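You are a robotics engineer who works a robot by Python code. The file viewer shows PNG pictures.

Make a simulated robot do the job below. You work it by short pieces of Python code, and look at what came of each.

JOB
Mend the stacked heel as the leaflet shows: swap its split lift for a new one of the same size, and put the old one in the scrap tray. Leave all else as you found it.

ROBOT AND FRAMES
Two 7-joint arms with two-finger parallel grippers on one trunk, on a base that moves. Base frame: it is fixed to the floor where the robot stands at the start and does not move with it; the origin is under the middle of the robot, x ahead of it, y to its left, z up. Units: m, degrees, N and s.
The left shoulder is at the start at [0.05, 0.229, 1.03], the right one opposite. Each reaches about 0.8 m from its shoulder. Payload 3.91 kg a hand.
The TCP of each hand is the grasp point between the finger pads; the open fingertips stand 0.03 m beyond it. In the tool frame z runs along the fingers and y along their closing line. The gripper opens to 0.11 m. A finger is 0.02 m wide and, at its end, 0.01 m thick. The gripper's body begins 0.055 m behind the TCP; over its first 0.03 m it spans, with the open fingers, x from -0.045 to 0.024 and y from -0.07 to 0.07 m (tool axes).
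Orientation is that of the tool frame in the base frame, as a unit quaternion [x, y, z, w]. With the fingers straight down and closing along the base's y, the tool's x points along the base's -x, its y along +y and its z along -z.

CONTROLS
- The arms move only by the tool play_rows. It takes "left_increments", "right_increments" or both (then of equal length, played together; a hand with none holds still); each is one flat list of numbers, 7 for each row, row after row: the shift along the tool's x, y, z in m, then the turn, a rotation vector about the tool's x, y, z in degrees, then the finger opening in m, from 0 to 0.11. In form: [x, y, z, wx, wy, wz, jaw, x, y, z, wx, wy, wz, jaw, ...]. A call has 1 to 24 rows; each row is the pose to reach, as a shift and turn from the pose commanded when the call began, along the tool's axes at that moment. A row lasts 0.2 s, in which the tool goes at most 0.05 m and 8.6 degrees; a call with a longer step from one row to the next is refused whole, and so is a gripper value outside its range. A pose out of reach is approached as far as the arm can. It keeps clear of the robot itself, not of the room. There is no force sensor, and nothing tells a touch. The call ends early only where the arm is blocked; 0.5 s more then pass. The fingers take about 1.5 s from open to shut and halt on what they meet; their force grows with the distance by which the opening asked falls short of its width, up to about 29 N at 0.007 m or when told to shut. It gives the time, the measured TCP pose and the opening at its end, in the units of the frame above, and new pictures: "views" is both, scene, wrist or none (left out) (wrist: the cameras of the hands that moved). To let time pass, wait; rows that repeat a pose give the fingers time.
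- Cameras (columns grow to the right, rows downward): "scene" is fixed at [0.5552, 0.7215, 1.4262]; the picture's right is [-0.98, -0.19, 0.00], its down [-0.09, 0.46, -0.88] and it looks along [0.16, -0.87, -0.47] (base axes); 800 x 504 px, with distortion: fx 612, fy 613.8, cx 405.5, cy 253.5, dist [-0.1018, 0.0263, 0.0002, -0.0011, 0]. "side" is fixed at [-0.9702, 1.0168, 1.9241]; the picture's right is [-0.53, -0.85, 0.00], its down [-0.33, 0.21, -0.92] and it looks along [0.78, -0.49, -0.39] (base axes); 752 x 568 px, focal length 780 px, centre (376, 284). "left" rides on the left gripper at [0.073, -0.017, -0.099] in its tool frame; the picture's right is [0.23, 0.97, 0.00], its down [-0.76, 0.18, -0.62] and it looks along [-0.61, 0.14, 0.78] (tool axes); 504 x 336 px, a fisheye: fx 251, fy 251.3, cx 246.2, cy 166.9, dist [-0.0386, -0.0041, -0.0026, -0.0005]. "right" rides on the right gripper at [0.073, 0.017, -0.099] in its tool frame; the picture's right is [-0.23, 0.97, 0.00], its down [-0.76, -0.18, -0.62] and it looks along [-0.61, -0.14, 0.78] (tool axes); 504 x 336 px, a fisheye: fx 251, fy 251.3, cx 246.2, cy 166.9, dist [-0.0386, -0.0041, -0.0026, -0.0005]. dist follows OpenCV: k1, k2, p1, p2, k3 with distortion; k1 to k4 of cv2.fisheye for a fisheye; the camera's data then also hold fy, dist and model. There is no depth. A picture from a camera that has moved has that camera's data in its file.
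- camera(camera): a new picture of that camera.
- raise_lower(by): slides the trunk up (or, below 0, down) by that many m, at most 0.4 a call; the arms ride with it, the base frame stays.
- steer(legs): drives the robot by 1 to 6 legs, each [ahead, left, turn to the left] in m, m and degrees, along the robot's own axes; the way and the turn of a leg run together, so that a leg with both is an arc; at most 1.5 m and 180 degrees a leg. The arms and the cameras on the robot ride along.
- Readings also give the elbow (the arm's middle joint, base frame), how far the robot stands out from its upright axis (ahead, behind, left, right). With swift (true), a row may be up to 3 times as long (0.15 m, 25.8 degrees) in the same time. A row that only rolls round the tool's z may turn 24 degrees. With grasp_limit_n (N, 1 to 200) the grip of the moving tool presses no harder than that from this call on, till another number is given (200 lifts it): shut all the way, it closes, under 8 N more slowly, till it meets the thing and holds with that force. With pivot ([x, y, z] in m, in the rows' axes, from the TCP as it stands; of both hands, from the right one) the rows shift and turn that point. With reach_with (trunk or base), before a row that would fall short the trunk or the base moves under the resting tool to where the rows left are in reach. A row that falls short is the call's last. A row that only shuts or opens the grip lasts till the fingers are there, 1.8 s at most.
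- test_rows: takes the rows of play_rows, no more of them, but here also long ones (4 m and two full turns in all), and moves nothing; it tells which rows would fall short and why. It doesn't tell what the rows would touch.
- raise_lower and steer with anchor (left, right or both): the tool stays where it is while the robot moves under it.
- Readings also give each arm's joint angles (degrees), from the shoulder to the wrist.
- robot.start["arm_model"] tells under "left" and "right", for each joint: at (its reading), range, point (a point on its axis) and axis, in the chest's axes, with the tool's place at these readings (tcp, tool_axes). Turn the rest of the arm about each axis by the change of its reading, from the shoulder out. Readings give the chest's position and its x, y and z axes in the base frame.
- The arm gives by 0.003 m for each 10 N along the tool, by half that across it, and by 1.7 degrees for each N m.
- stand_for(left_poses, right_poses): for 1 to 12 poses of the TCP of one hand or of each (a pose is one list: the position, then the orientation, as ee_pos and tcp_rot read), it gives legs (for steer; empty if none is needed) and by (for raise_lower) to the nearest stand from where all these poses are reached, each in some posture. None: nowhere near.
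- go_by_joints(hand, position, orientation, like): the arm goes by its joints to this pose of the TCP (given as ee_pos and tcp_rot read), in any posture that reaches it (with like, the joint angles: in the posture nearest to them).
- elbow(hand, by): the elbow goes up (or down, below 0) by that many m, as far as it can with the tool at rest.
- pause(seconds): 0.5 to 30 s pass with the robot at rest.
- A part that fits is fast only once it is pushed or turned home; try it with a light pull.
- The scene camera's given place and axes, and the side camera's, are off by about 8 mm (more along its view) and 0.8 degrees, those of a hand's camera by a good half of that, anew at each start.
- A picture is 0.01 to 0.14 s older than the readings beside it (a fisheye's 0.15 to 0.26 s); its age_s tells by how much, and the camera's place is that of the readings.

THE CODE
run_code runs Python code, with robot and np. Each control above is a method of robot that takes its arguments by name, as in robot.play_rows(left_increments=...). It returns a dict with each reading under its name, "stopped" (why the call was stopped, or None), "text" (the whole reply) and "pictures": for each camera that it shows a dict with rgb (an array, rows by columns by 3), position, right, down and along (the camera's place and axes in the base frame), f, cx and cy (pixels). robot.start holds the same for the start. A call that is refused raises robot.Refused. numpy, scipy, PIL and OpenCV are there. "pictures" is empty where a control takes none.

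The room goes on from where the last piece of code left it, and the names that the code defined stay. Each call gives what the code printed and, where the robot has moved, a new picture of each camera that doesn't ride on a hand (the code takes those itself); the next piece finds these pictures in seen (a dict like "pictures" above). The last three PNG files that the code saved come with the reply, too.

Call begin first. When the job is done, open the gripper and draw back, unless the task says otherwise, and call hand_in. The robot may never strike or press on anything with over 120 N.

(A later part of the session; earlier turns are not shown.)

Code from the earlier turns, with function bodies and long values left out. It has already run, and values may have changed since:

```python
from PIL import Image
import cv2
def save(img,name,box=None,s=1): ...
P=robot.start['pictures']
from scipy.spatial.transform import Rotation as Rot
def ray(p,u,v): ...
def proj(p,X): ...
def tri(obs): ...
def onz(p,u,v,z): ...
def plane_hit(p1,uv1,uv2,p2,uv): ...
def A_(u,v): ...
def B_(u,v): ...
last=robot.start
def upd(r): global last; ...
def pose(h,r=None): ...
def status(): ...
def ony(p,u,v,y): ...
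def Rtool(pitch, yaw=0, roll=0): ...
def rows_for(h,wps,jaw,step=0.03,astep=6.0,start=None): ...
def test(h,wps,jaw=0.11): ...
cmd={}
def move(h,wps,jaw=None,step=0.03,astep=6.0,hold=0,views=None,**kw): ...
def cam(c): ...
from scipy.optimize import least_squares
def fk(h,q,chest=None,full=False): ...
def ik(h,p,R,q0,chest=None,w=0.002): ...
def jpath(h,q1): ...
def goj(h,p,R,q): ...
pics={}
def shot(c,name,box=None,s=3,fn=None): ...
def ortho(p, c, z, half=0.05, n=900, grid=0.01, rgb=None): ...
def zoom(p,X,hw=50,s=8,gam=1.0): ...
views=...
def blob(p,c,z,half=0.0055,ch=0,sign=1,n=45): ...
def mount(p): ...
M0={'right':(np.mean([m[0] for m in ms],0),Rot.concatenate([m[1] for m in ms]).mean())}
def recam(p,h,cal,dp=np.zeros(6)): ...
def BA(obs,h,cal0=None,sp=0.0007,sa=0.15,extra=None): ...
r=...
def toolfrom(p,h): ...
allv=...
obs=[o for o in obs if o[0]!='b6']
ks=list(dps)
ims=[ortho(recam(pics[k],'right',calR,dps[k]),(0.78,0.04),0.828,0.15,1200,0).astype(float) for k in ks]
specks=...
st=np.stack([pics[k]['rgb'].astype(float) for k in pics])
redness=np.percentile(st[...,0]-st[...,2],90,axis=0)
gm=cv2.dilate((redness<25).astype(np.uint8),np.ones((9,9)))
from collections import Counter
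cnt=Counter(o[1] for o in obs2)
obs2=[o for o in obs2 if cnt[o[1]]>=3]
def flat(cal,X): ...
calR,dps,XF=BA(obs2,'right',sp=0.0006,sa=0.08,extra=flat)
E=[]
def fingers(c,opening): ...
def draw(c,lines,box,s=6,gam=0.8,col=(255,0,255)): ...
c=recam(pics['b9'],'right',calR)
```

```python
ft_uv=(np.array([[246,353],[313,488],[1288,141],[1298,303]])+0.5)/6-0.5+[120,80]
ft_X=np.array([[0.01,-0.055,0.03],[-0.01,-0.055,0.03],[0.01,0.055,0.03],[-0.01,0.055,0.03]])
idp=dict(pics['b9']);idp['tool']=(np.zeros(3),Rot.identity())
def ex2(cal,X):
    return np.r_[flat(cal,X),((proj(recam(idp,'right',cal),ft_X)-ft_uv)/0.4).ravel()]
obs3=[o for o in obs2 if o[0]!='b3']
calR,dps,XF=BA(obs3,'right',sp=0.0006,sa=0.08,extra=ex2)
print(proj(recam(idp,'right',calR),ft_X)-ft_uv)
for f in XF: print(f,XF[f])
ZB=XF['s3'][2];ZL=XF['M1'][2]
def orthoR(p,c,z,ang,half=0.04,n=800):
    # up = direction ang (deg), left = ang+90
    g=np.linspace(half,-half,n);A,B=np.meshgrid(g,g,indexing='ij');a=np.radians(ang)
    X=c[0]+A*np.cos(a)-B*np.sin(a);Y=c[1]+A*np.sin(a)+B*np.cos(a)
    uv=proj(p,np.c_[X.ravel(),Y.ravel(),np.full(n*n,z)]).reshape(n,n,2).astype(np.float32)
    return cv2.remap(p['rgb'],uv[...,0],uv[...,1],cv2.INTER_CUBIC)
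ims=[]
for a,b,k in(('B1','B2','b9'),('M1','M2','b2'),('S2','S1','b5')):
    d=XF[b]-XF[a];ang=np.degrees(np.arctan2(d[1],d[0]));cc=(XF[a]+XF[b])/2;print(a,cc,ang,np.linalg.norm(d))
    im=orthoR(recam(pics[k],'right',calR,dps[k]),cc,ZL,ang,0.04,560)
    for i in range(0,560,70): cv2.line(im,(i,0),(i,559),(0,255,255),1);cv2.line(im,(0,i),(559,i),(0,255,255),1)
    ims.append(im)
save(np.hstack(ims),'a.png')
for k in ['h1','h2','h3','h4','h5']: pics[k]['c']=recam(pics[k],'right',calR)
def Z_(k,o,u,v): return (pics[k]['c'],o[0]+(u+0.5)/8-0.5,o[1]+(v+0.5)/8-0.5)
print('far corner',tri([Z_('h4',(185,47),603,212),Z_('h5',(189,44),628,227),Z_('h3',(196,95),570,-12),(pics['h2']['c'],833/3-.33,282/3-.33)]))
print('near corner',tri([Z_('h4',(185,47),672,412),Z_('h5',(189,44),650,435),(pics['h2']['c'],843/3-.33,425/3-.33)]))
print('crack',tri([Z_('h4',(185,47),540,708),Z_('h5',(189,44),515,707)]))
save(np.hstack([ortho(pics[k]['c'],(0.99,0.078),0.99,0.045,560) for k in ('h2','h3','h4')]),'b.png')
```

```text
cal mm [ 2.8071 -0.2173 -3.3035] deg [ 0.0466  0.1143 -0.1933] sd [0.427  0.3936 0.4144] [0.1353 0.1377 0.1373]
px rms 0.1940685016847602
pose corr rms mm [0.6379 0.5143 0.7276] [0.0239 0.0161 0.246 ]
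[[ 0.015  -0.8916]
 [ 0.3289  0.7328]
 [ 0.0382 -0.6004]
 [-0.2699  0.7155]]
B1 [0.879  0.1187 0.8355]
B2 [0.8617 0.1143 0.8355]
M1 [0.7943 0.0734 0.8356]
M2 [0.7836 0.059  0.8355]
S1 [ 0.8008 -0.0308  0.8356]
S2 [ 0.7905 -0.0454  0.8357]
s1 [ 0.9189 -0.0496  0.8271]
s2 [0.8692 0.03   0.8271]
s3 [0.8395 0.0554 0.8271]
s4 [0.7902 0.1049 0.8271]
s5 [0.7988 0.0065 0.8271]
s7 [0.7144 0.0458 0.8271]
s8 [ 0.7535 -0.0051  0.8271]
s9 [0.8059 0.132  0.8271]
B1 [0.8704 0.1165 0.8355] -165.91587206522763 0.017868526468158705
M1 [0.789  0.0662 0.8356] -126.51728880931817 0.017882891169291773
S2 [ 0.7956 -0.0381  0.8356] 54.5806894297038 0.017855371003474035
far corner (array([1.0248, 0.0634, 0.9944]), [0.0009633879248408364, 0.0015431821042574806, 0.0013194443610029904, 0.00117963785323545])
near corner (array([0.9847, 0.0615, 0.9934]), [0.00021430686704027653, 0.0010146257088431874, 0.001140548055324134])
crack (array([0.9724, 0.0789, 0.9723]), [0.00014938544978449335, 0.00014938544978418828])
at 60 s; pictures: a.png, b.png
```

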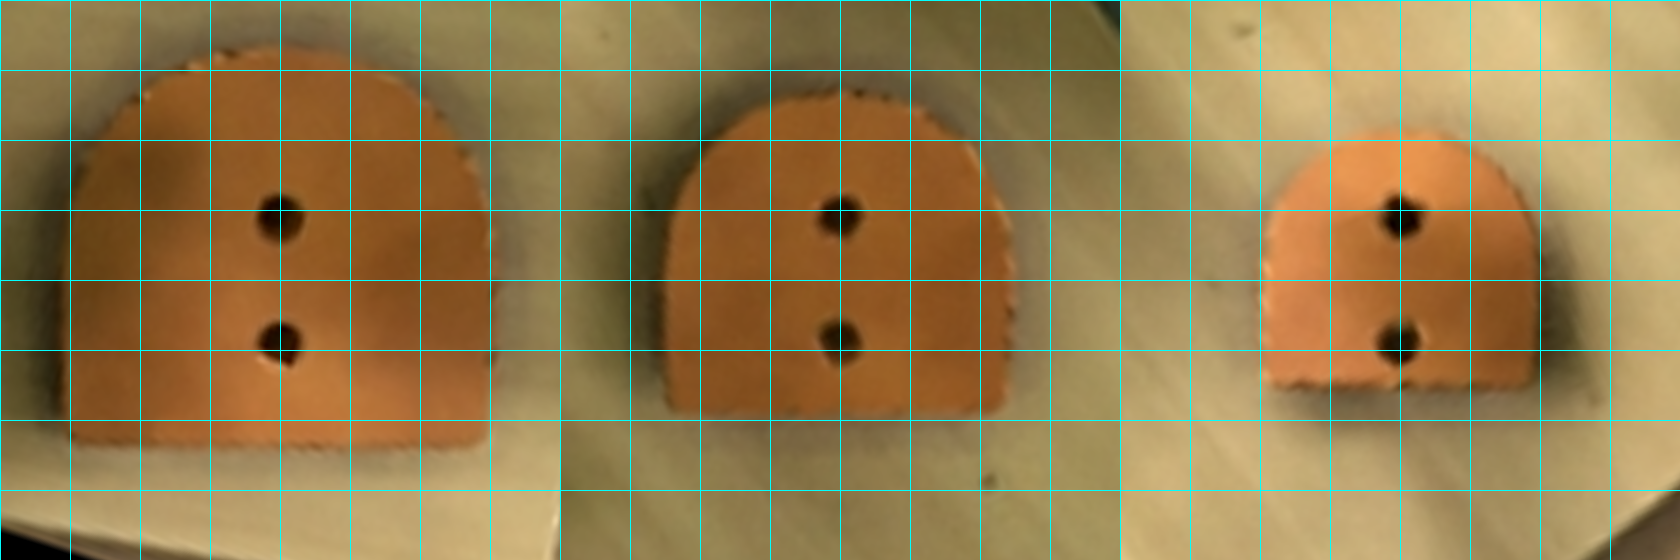

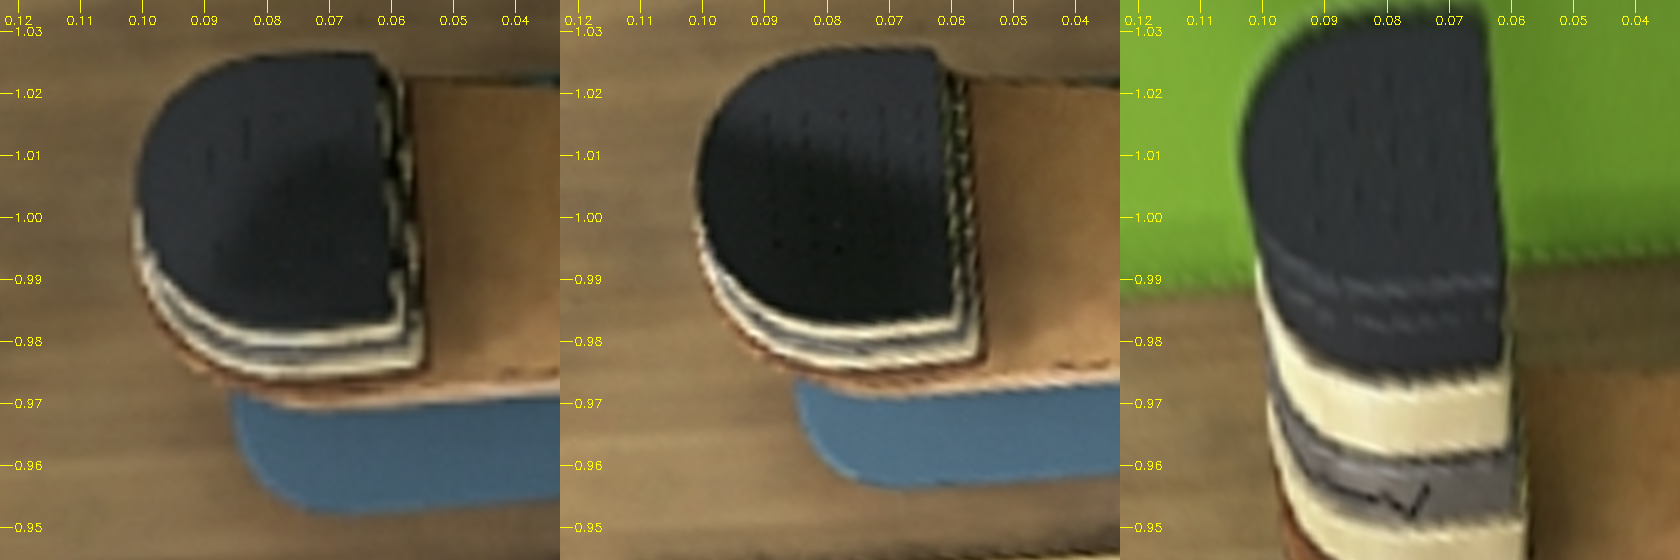

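```python
def outline(W,n=24):
    # a: toward the round end, b: across
    th=np.linspace(-np.pi/2,np.pi/2,n)
    pts=[(-0.385*W,-0.485*W)]+[(0.042*W+0.5*W*np.cos(t),0.5*W*np.sin(t)) for t in th]+[(-0.385*W,0.485*W),(-0.385*W,-0.485*W)]
    return np.array(pts)
def place(ab,c,ang,z):
    a=np.radians(ang);ab=np.atleast_2d(ab)
    return np.c_[c[0]+ab[:,0]*np.cos(a)-ab[:,1]*np.sin(a),c[1]+ab[:,0]*np.sin(a)+ab[:,1]*np.cos(a),np.full(len(ab),z)]
def circ(c,r=0.003):
    t=np.linspace(0,2*np.pi,20);return np.array(c)+np.c_[r*np.cos(t),r*np.sin(t),0*t]
# edge points picked on the zoomed pictures: (layer, top/bottom, u, v)
E4={(0,'t'):[(603,212),(500,228),(400,260),(310,312),(262,365),(248,405),(300,460),(380,475),(480,465),(580,437),(640,300)],
    (0,'b'):[(340,548),(420,562),(500,555),(600,528),(670,505)],
    (1,'b'):[(320,622),(380,644),(460,645),(560,626),(660,598)],
    (2,'b'):[(350,722),(420,738),(500,735),(600,712),(700,683)],
    (3,'b'):[(350,785),(420,807),(520,808),(620,790),(720,762)],
    (4,'b'):[(400,878),(480,888),(600,873),(700,848)]}
E5={(0,'t'):[(600,228),(500,243),(400,272),(310,322),(268,385),(320,455),(400,470),(500,462),(600,445),(640,320)],
    (0,'b'):[(360,540),(440,555),(520,548),(620,530)],
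    (1,'b'):[(340,618),(420,637),(520,630),(620,612)],
    (2,'b'):[(370,718),(450,728),(540,720),(660,695)],
    (3,'b'):[(370,785),(450,800),(560,797),(680,773)]}
E3={(0,'t'):[(440,8),(320,45),(230,125),(197,220),(205,320),(600,110),(635,250),(660,360)],(0,'b'):[(300,445),(380,478),(480,478),(600,452)],
    (1,'b'):[(340,497),(420,513),(520,502),(640,467)],(2,'b'):[(380,535),(460,540),(560,522),(660,492)],(3,'b'):[(380,555),(460,563),(560,548),(680,510)]}
def dist_poly(P_,uv):
    a=P_[:-1];d=P_[1:]-a;t=np.clip(((uv-a)*d).sum(1)/((d*d).sum(1)+1e-12),0,1);v=uv-(a+t[:,None]*d);i=np.argmin((v*v).sum(1))
    return (d[i,0]*v[i,1]-d[i,1]*v[i,0])/np.linalg.norm(d[i])
def dense(L,k=4):
    return np.vstack([np.linspace(L[i],L[i+1],k,endpoint=False) for i in range(len(L)-1)]+[L[-1:]])
def stack(x):
    cx,cy,ang,zt,t0,t,Wt,W1,dW=x[:9];out={}
    out[(0,'t')]=place(outline(Wt),(cx,cy),ang,zt);out[(0,'b')]=place(outline(W1-dW),(cx,cy),ang,zt-t0)
    for i in range(1,5):
        out[(i,'t')]=place(outline(W1+dW*(i-1)),(cx,cy),ang,zt-t0-t*(i-1));out[(i,'b')]=place(outline(W1+dW*(i-1)),(cx,cy),ang,zt-t0-t*i)
    return out
def res(x):
    S=stack(x);o=[]
    for j,(k,E,org) in enumerate((('h4',E4,(185,47)),('h5',E5,(189,44)),('h3',E3,(196,95)))):
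        c=recam(pics[k],'right',calR,np.r_[x[9+3*j:12+3*j],0,0,0])
        for key,L in E.items():
            P_=proj(c,dense(S[key],2))
            o+=[dist_poly(P_,np.array(org)+(np.array(uv)+0.5)/8-0.5)/0.5 for uv in L]
    return np.r_[o,x[9:]/0.0007]
s=least_squares(res,np.r_[1.004,0.078,87,0.9935,0.011,0.009,0.041,0.0465,0.0035,np.zeros(9)],x_scale=np.r_[[0.001]*2,1,[0.001]*15])
print(np.round(s.x,5),np.sqrt(np.mean(s.fun**2)));print(np.sqrt(np.diag(np.linalg.inv(s.jac.T@s.jac)))[:9]*1000)
SX=s.x
c=recam(pics['h4'],'right',calR,np.r_[SX[9:12],0,0,0]);S=stack(SX)
save(draw(c,[dense(S[k]) for k in S if k[1]=='b' or k[0]==0],(200,60,300,170),9),'a.png')
```

```text
[ 1.0044  0.0788 94.1019  0.9933  0.0102  0.009   0.0425  0.0474  0.0044
  0.     -0.0003 -0.0003  0.0005 -0.0007 -0.0005 -0.0005  0.001   0.0008] 0.8564076672650595
[  0.785    0.4234 591.5978   0.7829   0.2961   0.1208   0.3032   0.6002
   0.1755]
at 60 s; pictures: a.png
```

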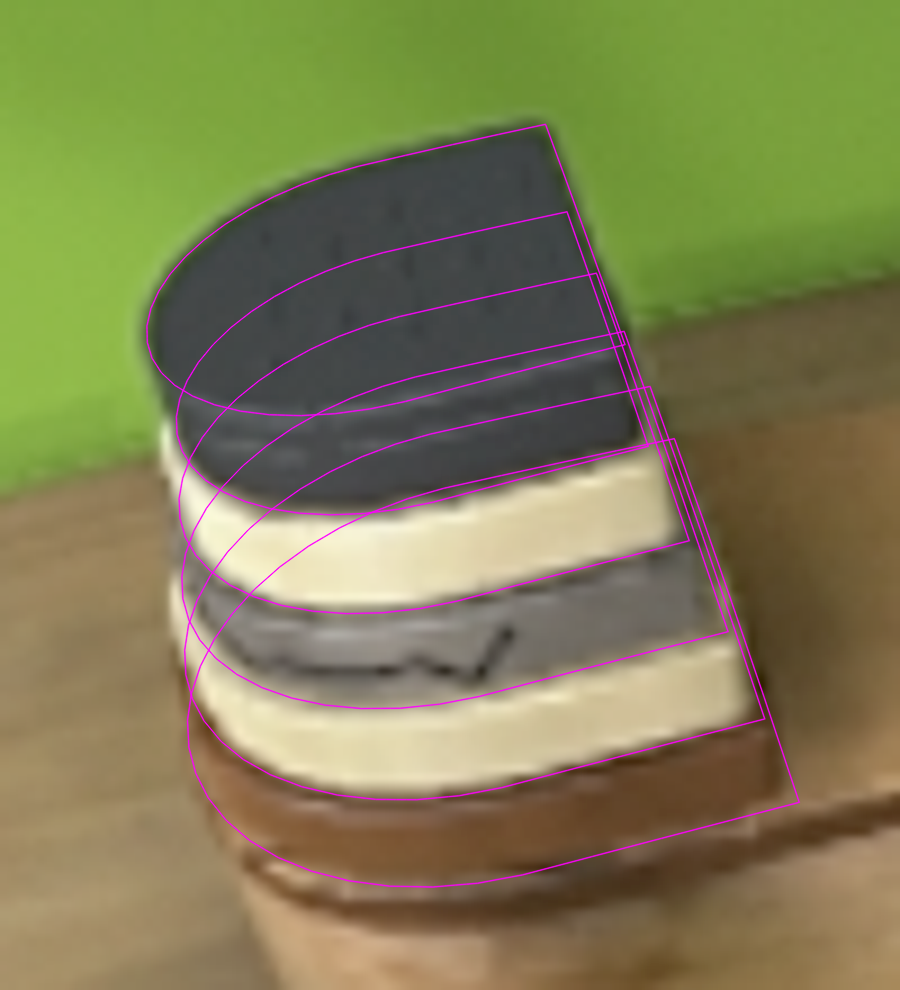

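```python
msl=[mount(dict(P['left'],tool=pose('left',robot.start)))]
M0['left']=(np.array([0.0733,-0.0169,-0.0986]),Rot.from_matrix(np.diag([1,-1,1])@M0['right'][1].as_matrix()@np.diag([-1,1,1])))
print(msl[0][0],msl[0][1].as_matrix(),M0['left'][1].as_matrix())
CAL={'right':calR,'left':np.zeros(6)}
def shot(c,name,wait=0.5):
    if wait: upd(robot.pause(seconds=wait))
    p=cam(c);a=toolfrom(p,c);b=pose(c);p['tool_read']=b;p['cmd']=cmd.get(c);p['open']=last[c+'_opening']
    p['tool']=((a[0]+b[0])/2,Rot.concatenate([a[1],b[1]]).mean())
    p['c']=recam(p,c,CAL[c]);pics[name]=p;return p['c']
wl=[([0.90,0.30,1.02],Rtool(75,-15,180)),([0.99,0.245,0.965],Rtool(92,-15,180))]
t=test('left',wl,0.0)
if 'every row' in t['text']:
    move('left',wl,jaw=0.0)
    c=shot('left','L0');save(c['rgb'],'a.png',None,3)
```

```text
[ 0.0744 -0.0173 -0.0966] [[ 0.227  -0.7604 -0.6084]
 [ 0.9739  0.1781  0.1407]
 [ 0.0014 -0.6245  0.781 ]] [[ 0.2271 -0.7621 -0.6063]
 [ 0.9739  0.1783  0.1408]
 [ 0.0008 -0.6224  0.7827]]
left hand would fall short: row 3, 4 (row 3: joint 5 at its end (1 is at the shoulder); short by 0.036 m and 5.0 degrees; another posture of the arm reaches the last pose; with reach_with the robot looks for a place from which the rows are in reach)
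at 60 s; pictures: scene, side
```

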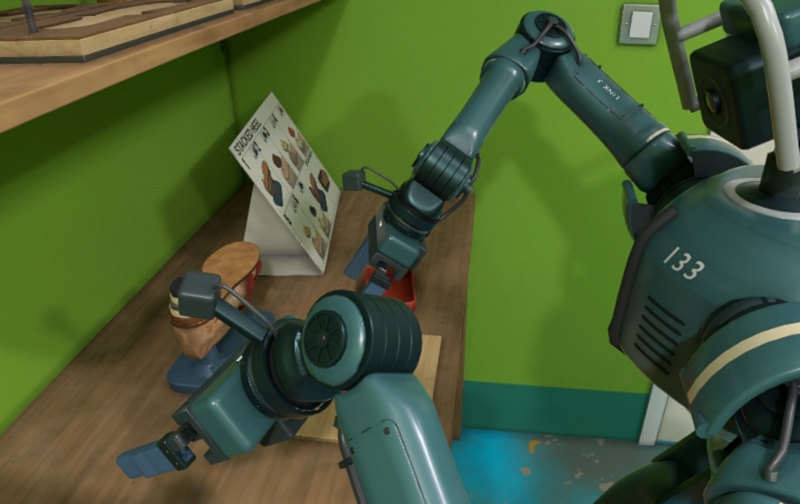

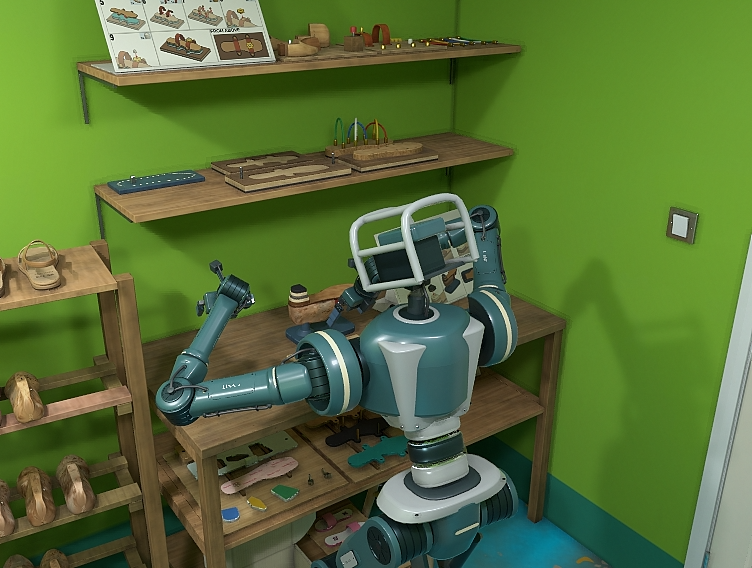

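```python
def campose(h,tp,tR):
    q=dict(P[h]);q['tool']=(np.array(tp),tR);return recam(q,h,CAL[h])
HC=np.array([1.0044,0.0788,0.978])
qL=np.array(last['left_joint angles'])
for pitch,yaw,roll in [(88,-35,180),(85,-45,180),(88,-30,160),(88,-30,200),(85,-25,150),(85,-25,210),(80,-20,120),(80,-20,240),(70,-10,90),(70,-10,270)]:
    R=Rtool(pitch,yaw,roll);cp=np.array([0.90,0.25,1.03]);tp=cp-R.apply(M0['left'][0])
    q,e,ea=ik('left',tp,R,qL)
    print(pitch,yaw,roll,tp,'uv',proj(campose('left',tp,R),HC)[0].round(),np.round(q),round(e,4),fk('left',q,full=True)[2][3])
```

```text
88 -35 180 [0.9689 0.1811 0.9533] uv [331.  84.] [  43.   14.  -33.   75. -126.   20.  -21.] 0.0 [0.5497 0.4173 0.891 ]
85 -45 180 [0.953  0.1731 0.9484] uv [294.  56.] [ 63.  29. -71.  74. -65.   5. -49.] 0.0 [0.5816 0.4907 0.9814]
88 -30 160 [0.963  0.1664 0.9635] uv [314. 118.] [  38.    3.  -22.   79. -146.   26.    5.] 0.0 [0.5352 0.3651 0.8683]
88 -30 200 [0.9877 0.21   0.9519] uv [376.  59.] [  43.   12.  -27.   72. -130.   20.  -42.] 0.0 [0.5495 0.4078 0.8882]
85 -25 150 [0.963  0.164  0.9666] uv [314. 135.] [  38.   -0.  -20.   81. -162.   32.   25.] 0.0 [0.5333 0.3454 0.8666]
85 -25 210 [0.9926 0.2311 0.9498] uv [402.  29.] [  41.    9.  -21.   74. -143.   26.  -45.] 0.0 [0.545  0.3943 0.8808]
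80 -20 120 [0.9631 0.1505 0.9912] uv [263. 164.] [  48.    8.  -35.   82. -164.   40.   78.] 0.0014 [0.57   0.3882 0.9074]
80 -20 240 [1.0017 0.2715 0.9624] uv [394. -63.] [  45.   15.  -25.   75. -151.   32.  -59.] 0.0 [0.5555 0.4267 0.9004]
70 -10 90 [0.9842 0.1607 1.0122] uv [200. 198.] [  75.   16.  -70.   76. -164.   54.  149.] 0.0 [0.6229 0.423  1.0265]
70 -10 270 [0.9983 0.3071 0.9804] uv [ 304. -146.] [  72.   35.  -71.   79. -155.   39.  -37.] 0.0 [0.5822 0.5179 1.0248]
at 60 s; pictures: none, as the robot has not moved
```

```python
R=Rtool(84,-42,175);tp=np.array([0.905,0.275,1.04])-R.apply(M0['left'][0]);print(tp)
WL=(tp,R)
wl=[([0.88,0.29,1.02],Rtool(70,-35,178)),WL]
t=test('left',wl,0.0)
if 'every row' in t['text']:
    move('left',wl[0],jaw=0.0);print(last['left_elbow'])
    if last['left_elbow'][2]>0.97:
        move('left',wl[1]);print(last['left_elbow'])
    c=shot('left','L0');save(c['rgb'],'a.png',None,3)
```

```text
[0.9568 0.1971 0.9585]
every row is in reach
left at [0.8817 0.2873 1.0199] err mm [ 1.7 -2.7 -0.1] deg [-0.14 -0.09  0.16] open 0.0016 q [52.8, 45.2, -42.3, 103.9, -123.1, 43.8, 13.1]
[0.5195, 0.5673, 0.9727]
left at [0.9596 0.1963 0.9574] err mm [ 2.8 -0.8 -1.1] deg [ 0.09 -0.04  0.21] open 0.0 q [55.1, 27.3, -53.8, 76.0, -102.1, 15.3, -17.3]
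[0.566, 0.4825, 0.9468]
at 64 s; pictures: scene, side, a.png
```

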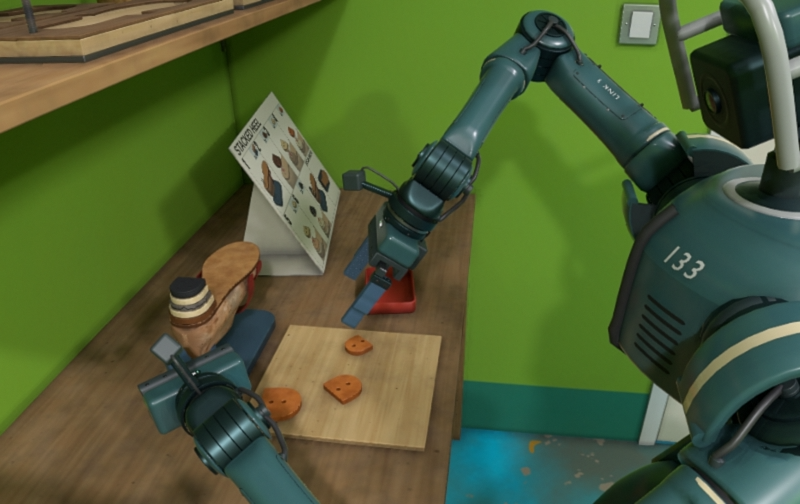

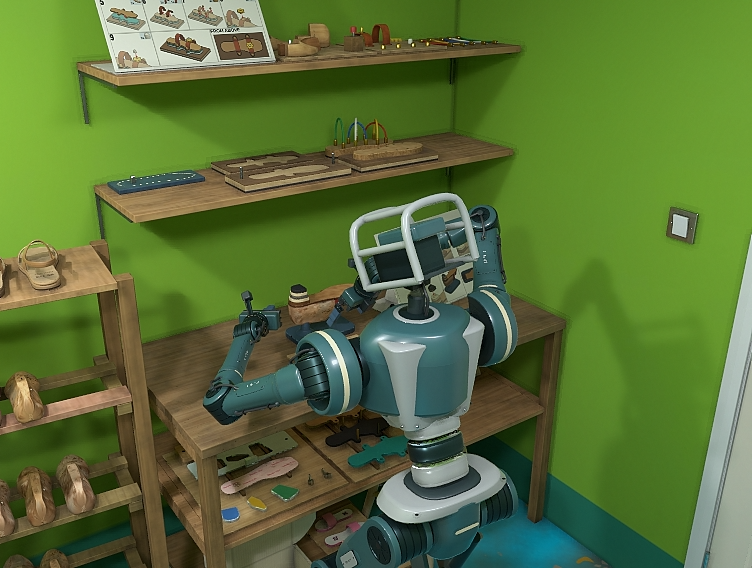

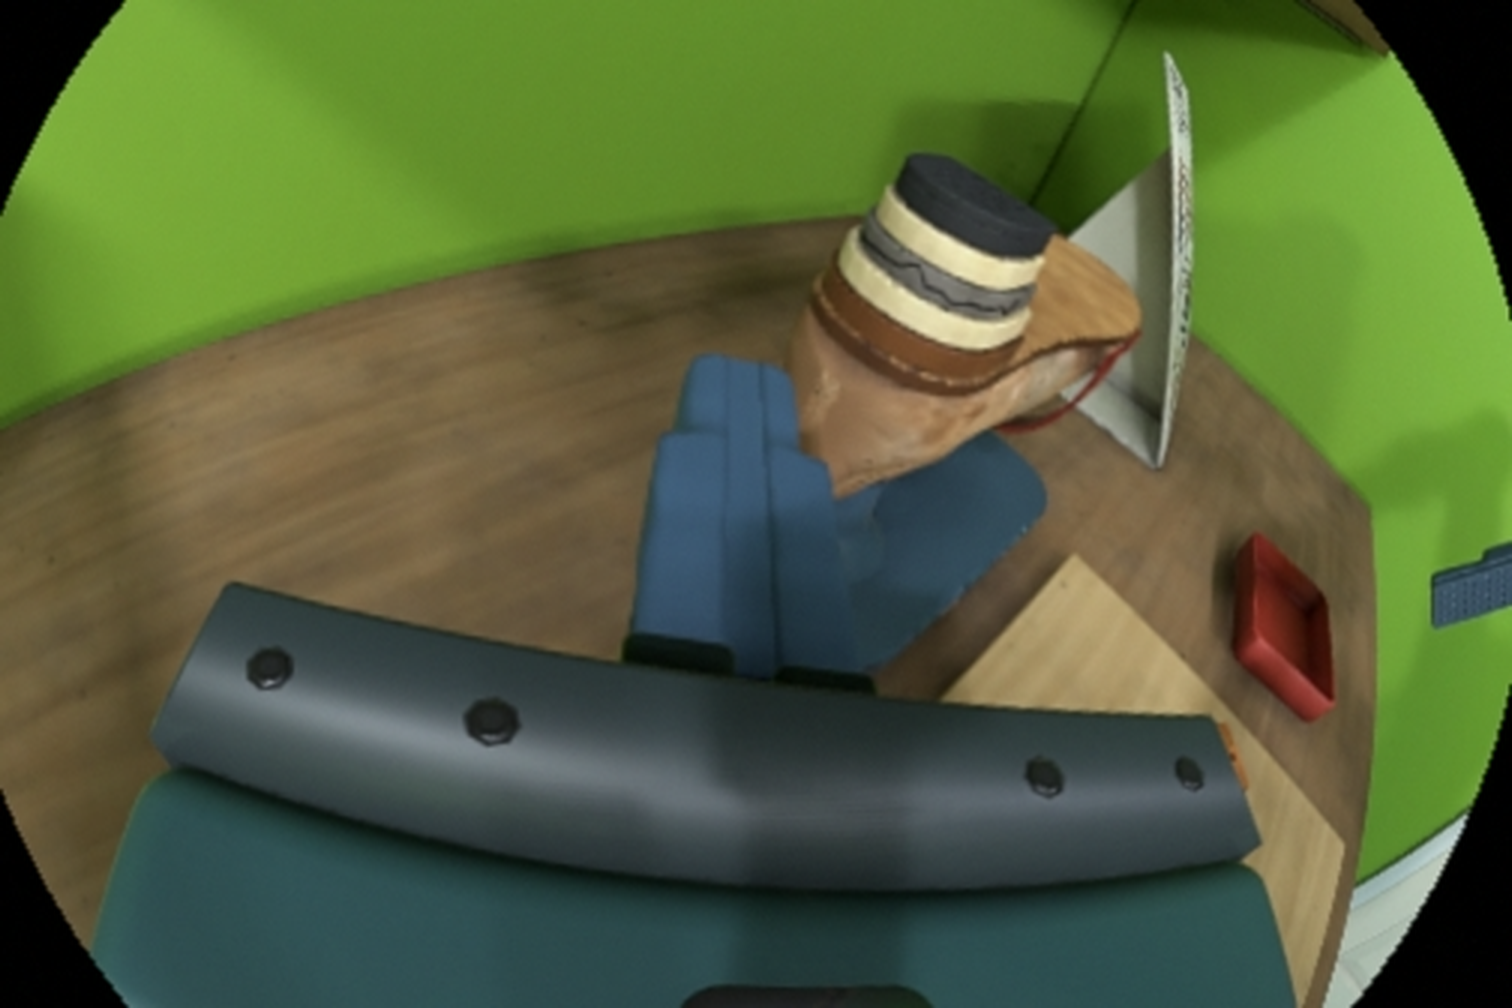

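```python
PITCH=40
CORN=np.array([-0.01,0,0.03])
def grasp_pose(c,ang,W,zc,pitch=PITCH):
    psi=ang-90;R=Rtool(pitch,psi,180)
    g=place([[0.0785*W,0.0007]],c,ang,zc)[0]
    return g-R.apply(CORN),R
HXY=np.array([1.0044,0.0788]);HANG=94.1
ZT=0.9933;Z1=0.9831;Z2=0.9741;Z3=0.9651
def vview(c,X,half=0.05,n=700,gam=0.8,lines=(),col=(255,0,255)):
    # upright pinhole view aimed at X
    X=np.array(X,float);o=np.array(c['position']);d=X-o;D=np.linalg.norm(d);d/=D
    r_=np.cross(d,[0,0,1]);r_/=np.linalg.norm(r_);dn=np.cross(d,r_)
    g=np.linspace(-half,half,n);V,U=np.meshgrid(g,g,indexing='ij')
    uv=proj(c,X+U.reshape(-1,1)*r_+V.reshape(-1,1)*dn).reshape(n,n,2).astype(np.float32)
    im=cv2.remap(c['rgb'],uv[...,0],uv[...,1],cv2.INTER_CUBIC);im=(255*(im/255.)**gam).astype(np.uint8)
    for L in lines:
        w=np.array(L)-o;s=D/(w@d);pp=np.c_[(w@r_)*s,(w@dn)*s];pp=(pp+half)/(2*half)*(n-1)
        cv2.polylines(im,[np.round(pp*16).astype(np.int32)],False,col,1,cv2.LINE_AA,4)
    return im
def oview(c,cen,z,half=0.05,n=800,gam=0.8,lines=(),col=(255,0,255)):
    im=ortho(c,cen,z,half,n);im=(255*(im/255.)**gam).astype(np.uint8);o=np.array(c['position'])
    for L in lines:
        w=np.array(L)-o;Q=o+w*((z-o[2])/w[:,2:]);pp=np.c_[cen[1]+half-Q[:,1],cen[0]+half-Q[:,0]]/(2*half)*(n-1)
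        cv2.polylines(im,[np.round(pp*16).astype(np.int32)],False,col,1,cv2.LINE_AA,4)
    return im
gp,gR=grasp_pose(HXY,HANG,0.0425,ZT+0.008)
path=[([0.86,0.06,1.07],gR),(gp+[0,0,0.035],gR),(gp,gR)]
t=test('right',path+[(gp-[0,0,0.035],gR)])
move('right',path[:2],jaw=0.06);move('right',path[2],step=0.01)
c=shot('right','g1');l=shot('left','g1L',0)
S=stack(SX)
save(np.hstack([oview(c,HXY,ZT,lines=[S[(0,'t')]]+fingers(c,0.06)),vview(l,[*HXY,0.985],n=800,lines=[S[(0,'t')],S[(0,'b')],S[(2,'b')]]+fingers(c,0.06))]),'a.png')
```

```text
every row is in reach
right at [0.994  0.0828 1.065 ] err mm [ 2.1  1.6 -0.7] deg [-0.2   0.08  0.46] open 0.0598 q [111.0, 2.3, -114.5, 44.5, -83.6, 57.2, 40.5]
right at [0.992  0.0822 1.0301] err mm [ 0.1  1.  -0.6] deg [-0.15 -0.18  0.36] open 0.0598 q [108.9, 3.6, -116.5, 48.5, -86.5, 53.6, 44.9]
at 68 s; pictures: scene, side, a.png
```

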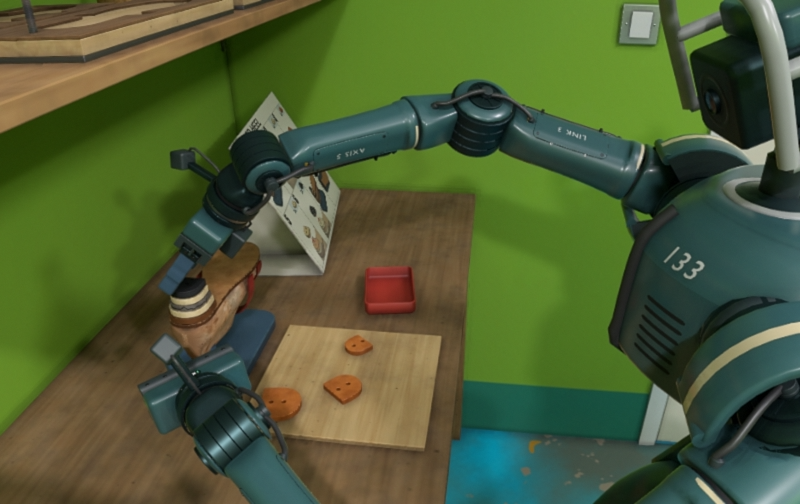

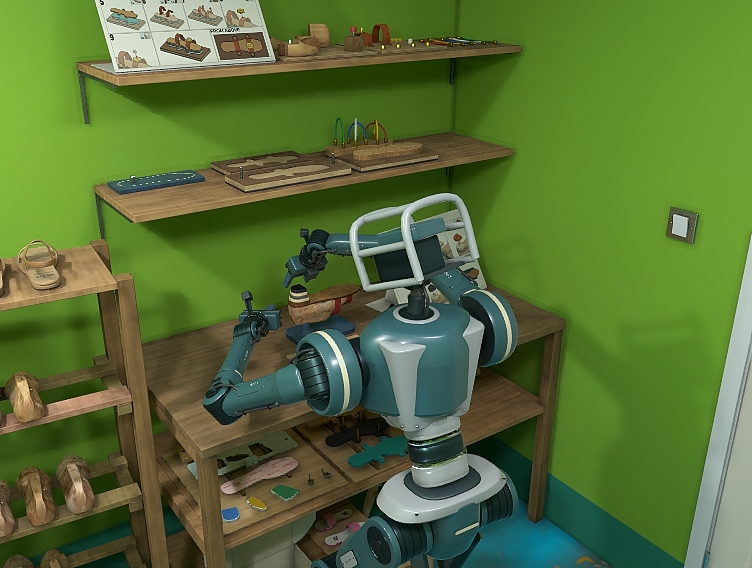

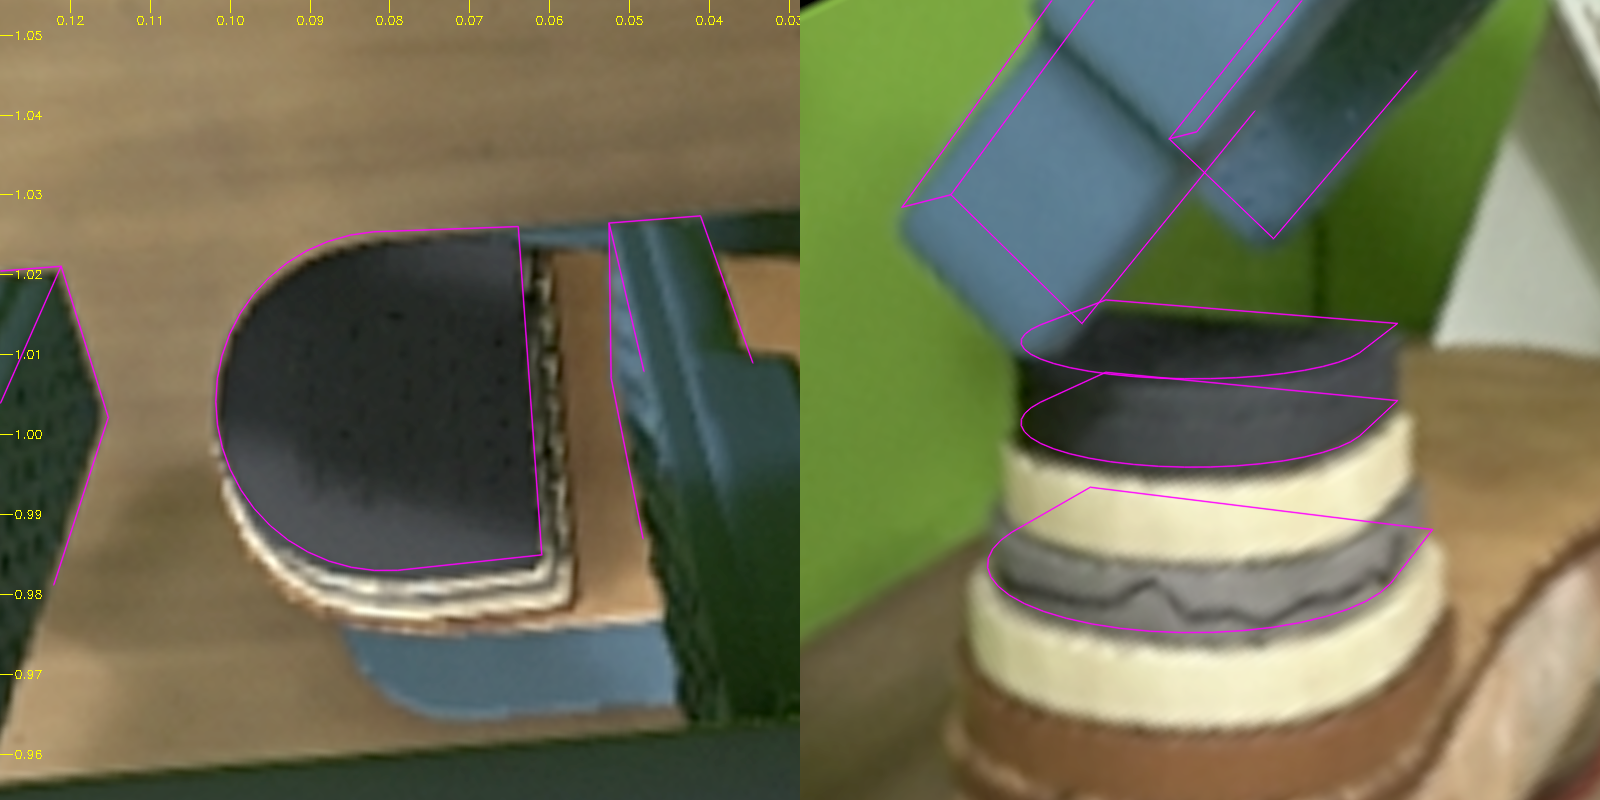

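```python
CAL['left']=np.r_[pose('left')[1].inv().apply([0,0,0.0015]),0,0,0]
OFF=np.array([-0.001,-0.0014,0.0003])
def tipline(c,opening):
    tp,tR=c['tool'];return [tp+tR.apply([[-0.01,s*opening/2,0.015],[-0.01,s*opening/2,0.03],[0.01,s*opening/2,0.03]]) for s in(-1,1)]+[tp+tR.apply([[-0.01,-opening/2,0.03],[-0.01,-opening/2-0.01,0.03],[0.01,-opening/2-0.01,0.03]])]
def both(name,z,lines=(),fn='a.png',half=0.045,zl=None,fing=True):
    c=shot('right',name);l=shot('left',name+'L',0);op=last['right_opening']
    fl=tipline(c,op) if fing else []
    print('corner at',c['tool'][0]+c['tool'][1].apply(CORN),'open',op)
    save(np.hstack([oview(c,HXY,z,half,lines=list(lines)+fl),vview(l,[*HXY,zl or z-0.005],half,n=800,lines=list(lines)+fl)]),fn)
    return c,l
gp,gR=grasp_pose(HXY,HANG,0.0425,Z1+0.0022)
move('right',(gp+OFF,gR),step=0.006)
c,l=both('g2',ZT,[S[(0,'t')],S[(1,'t')]])
```

```text
right at [0.9909 0.0802 1.0152] err mm [0.  0.4 0.2] deg [-0.26 -0.29  0.32] open 0.0598 q [108.2, 4.5, -117.5, 50.6, -87.9, 52.0, 46.9]
corner at [1.0028 0.0806 0.9864] open 0.0598
at 70 s; pictures: scene, side, a.png
```

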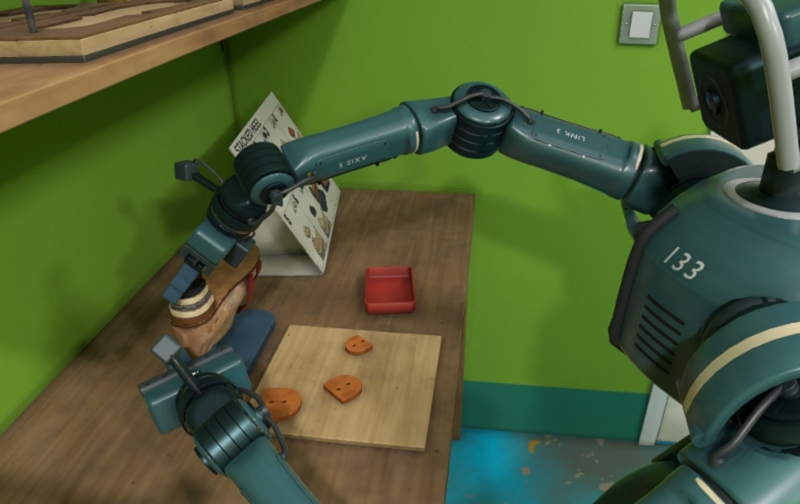

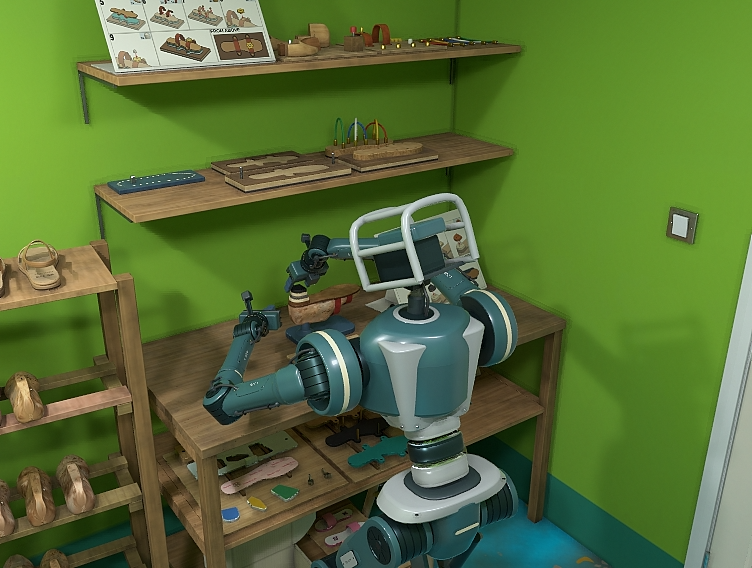

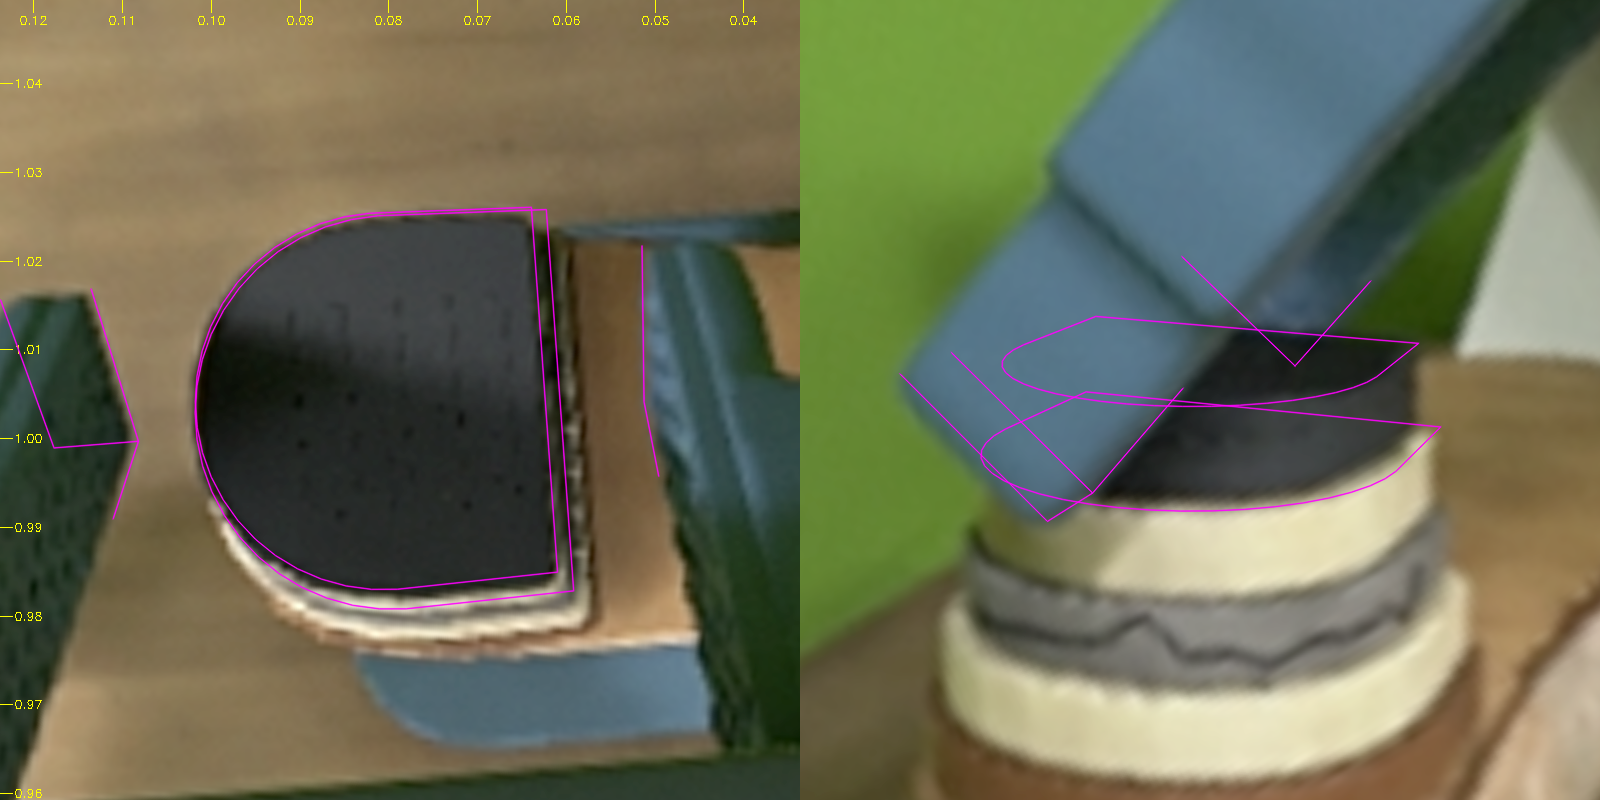

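```python
def nudge(d,dyaw=0,h='right',**kw):
    p,R=cmd[h];d=np.array(d,float)
    Rz=Rot.from_euler('z',dyaw,degrees=True);piv=p+R.apply(CORN)
    kw.setdefault('step',0.004)
    return move(h,(piv+Rz.apply(p-piv)+d,Rz*R),**kw)
def grip(j,h='right',hold=2,**kw):
    return move(h,cmd[h],jaw=j,hold=hold,**kw)
nudge([0.0005,0.0012,-0.0003])
grip(0.047)
c,l=both('g3',ZT,[S[(0,'t')],S[(1,'t')]])
```

```text
right at [0.9918 0.0811 1.0149] err mm [0.4 0.1 0.2] deg [-0.15 -0.14  0.35] open 0.0598 q [108.0, 4.2, -117.4, 50.0, -87.7, 52.1, 46.5]
right at [0.9916 0.0811 1.0148] err mm [0.2 0.1 0.1] deg [-0.11 -0.03 -0.11] open 0.0466 q [108.0, 4.1, -117.4, 50.0, -87.8, 52.3, 47.0]
corner at [1.0031 0.0815 0.9859] open 0.0466
at 72 s; pictures: scene, side, a.png
```

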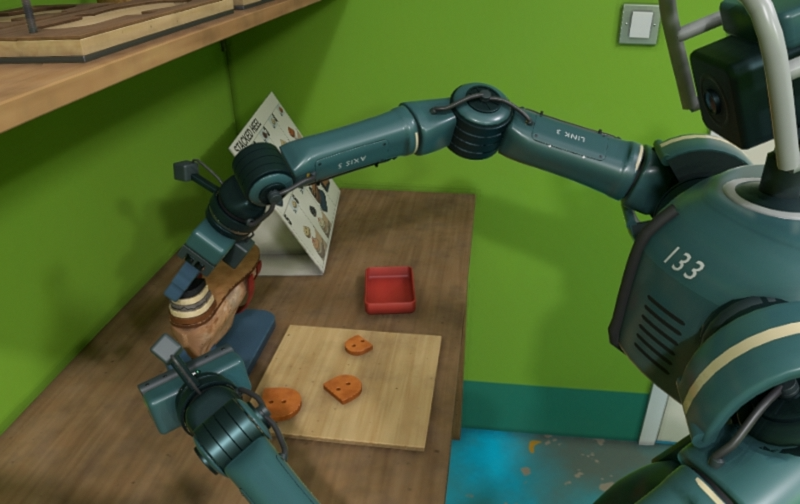

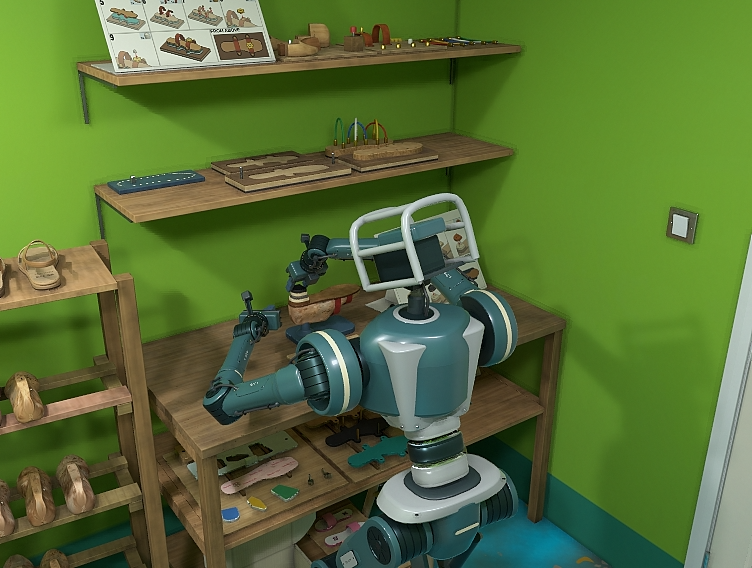

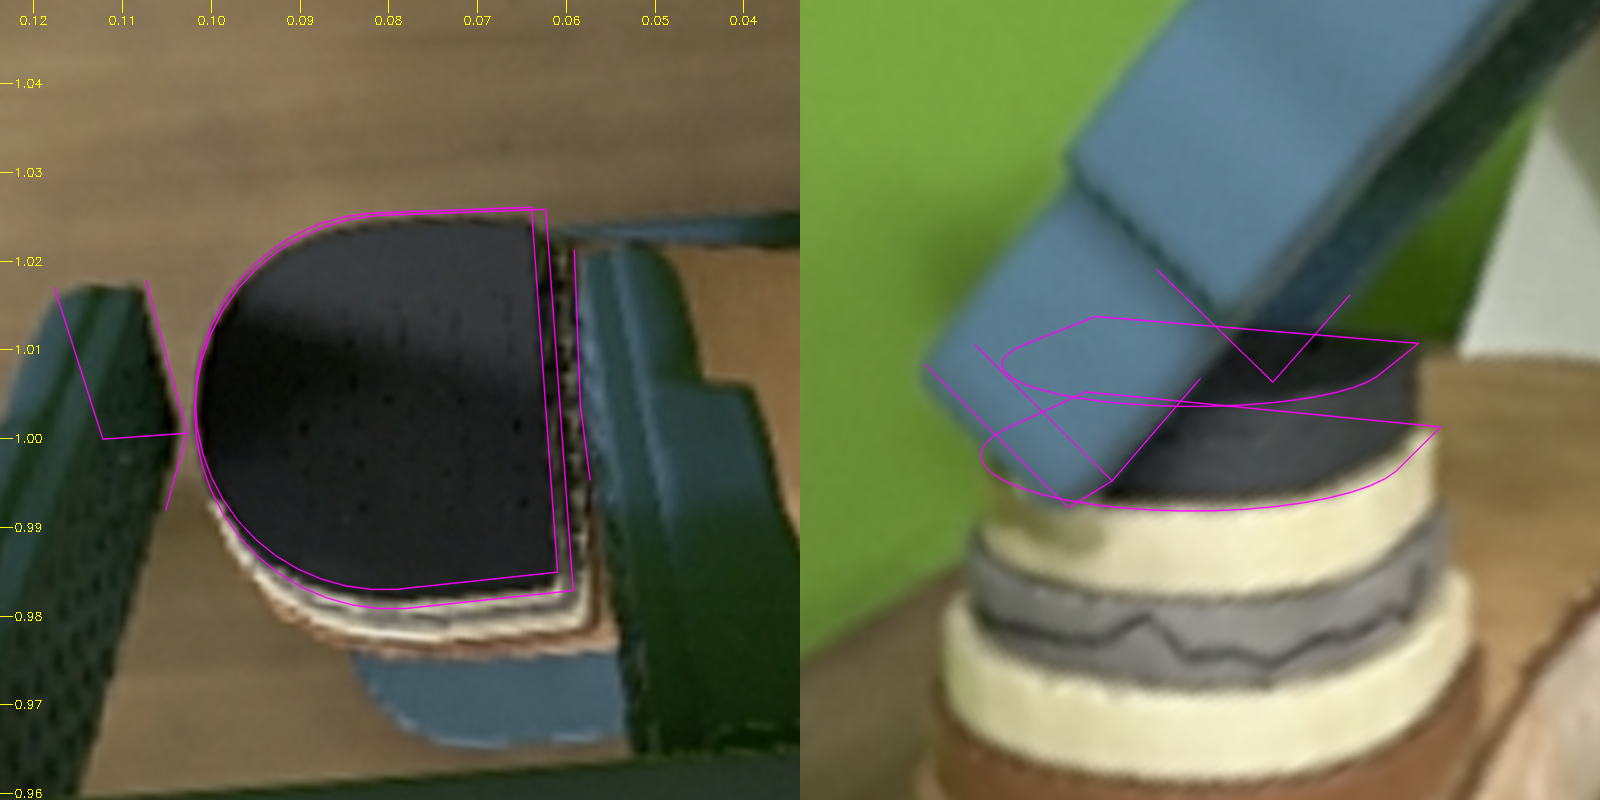

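```python
grip(0.0,hold=1)
c,l=both('g4',ZT,[S[(0,'t')],S[(1,'t')]],'a.png')
TOPGRASP=cmd['right']
nudge([0,0,0.003],step=0.001)
c,l=both('g5',ZT,[S[(0,'t')],S[(1,'t')],S[(4,'b')]],'b.png')
```

```text
right at [0.9916 0.0815 1.0147] err mm [ 0.2  0.5 -0. ] deg [-0.15 -0.03 -0.01] open 0.0396 q [108.0, 4.0, -117.4, 49.9, -87.7, 52.3, 47.0]
corner at [1.003  0.082  0.9859] open 0.0396
right at [0.9917 0.0815 1.0148] err mm [ 0.3  0.5 -2.9] deg [-0.04 -0.03  0.03] open 0.0396 q [108.0, 4.0, -117.4, 49.9, -87.7, 52.4, 46.9]
corner at [1.0034 0.0818 0.9855] open 0.0396
at 74 s; pictures: scene, side, a.png, b.png
```

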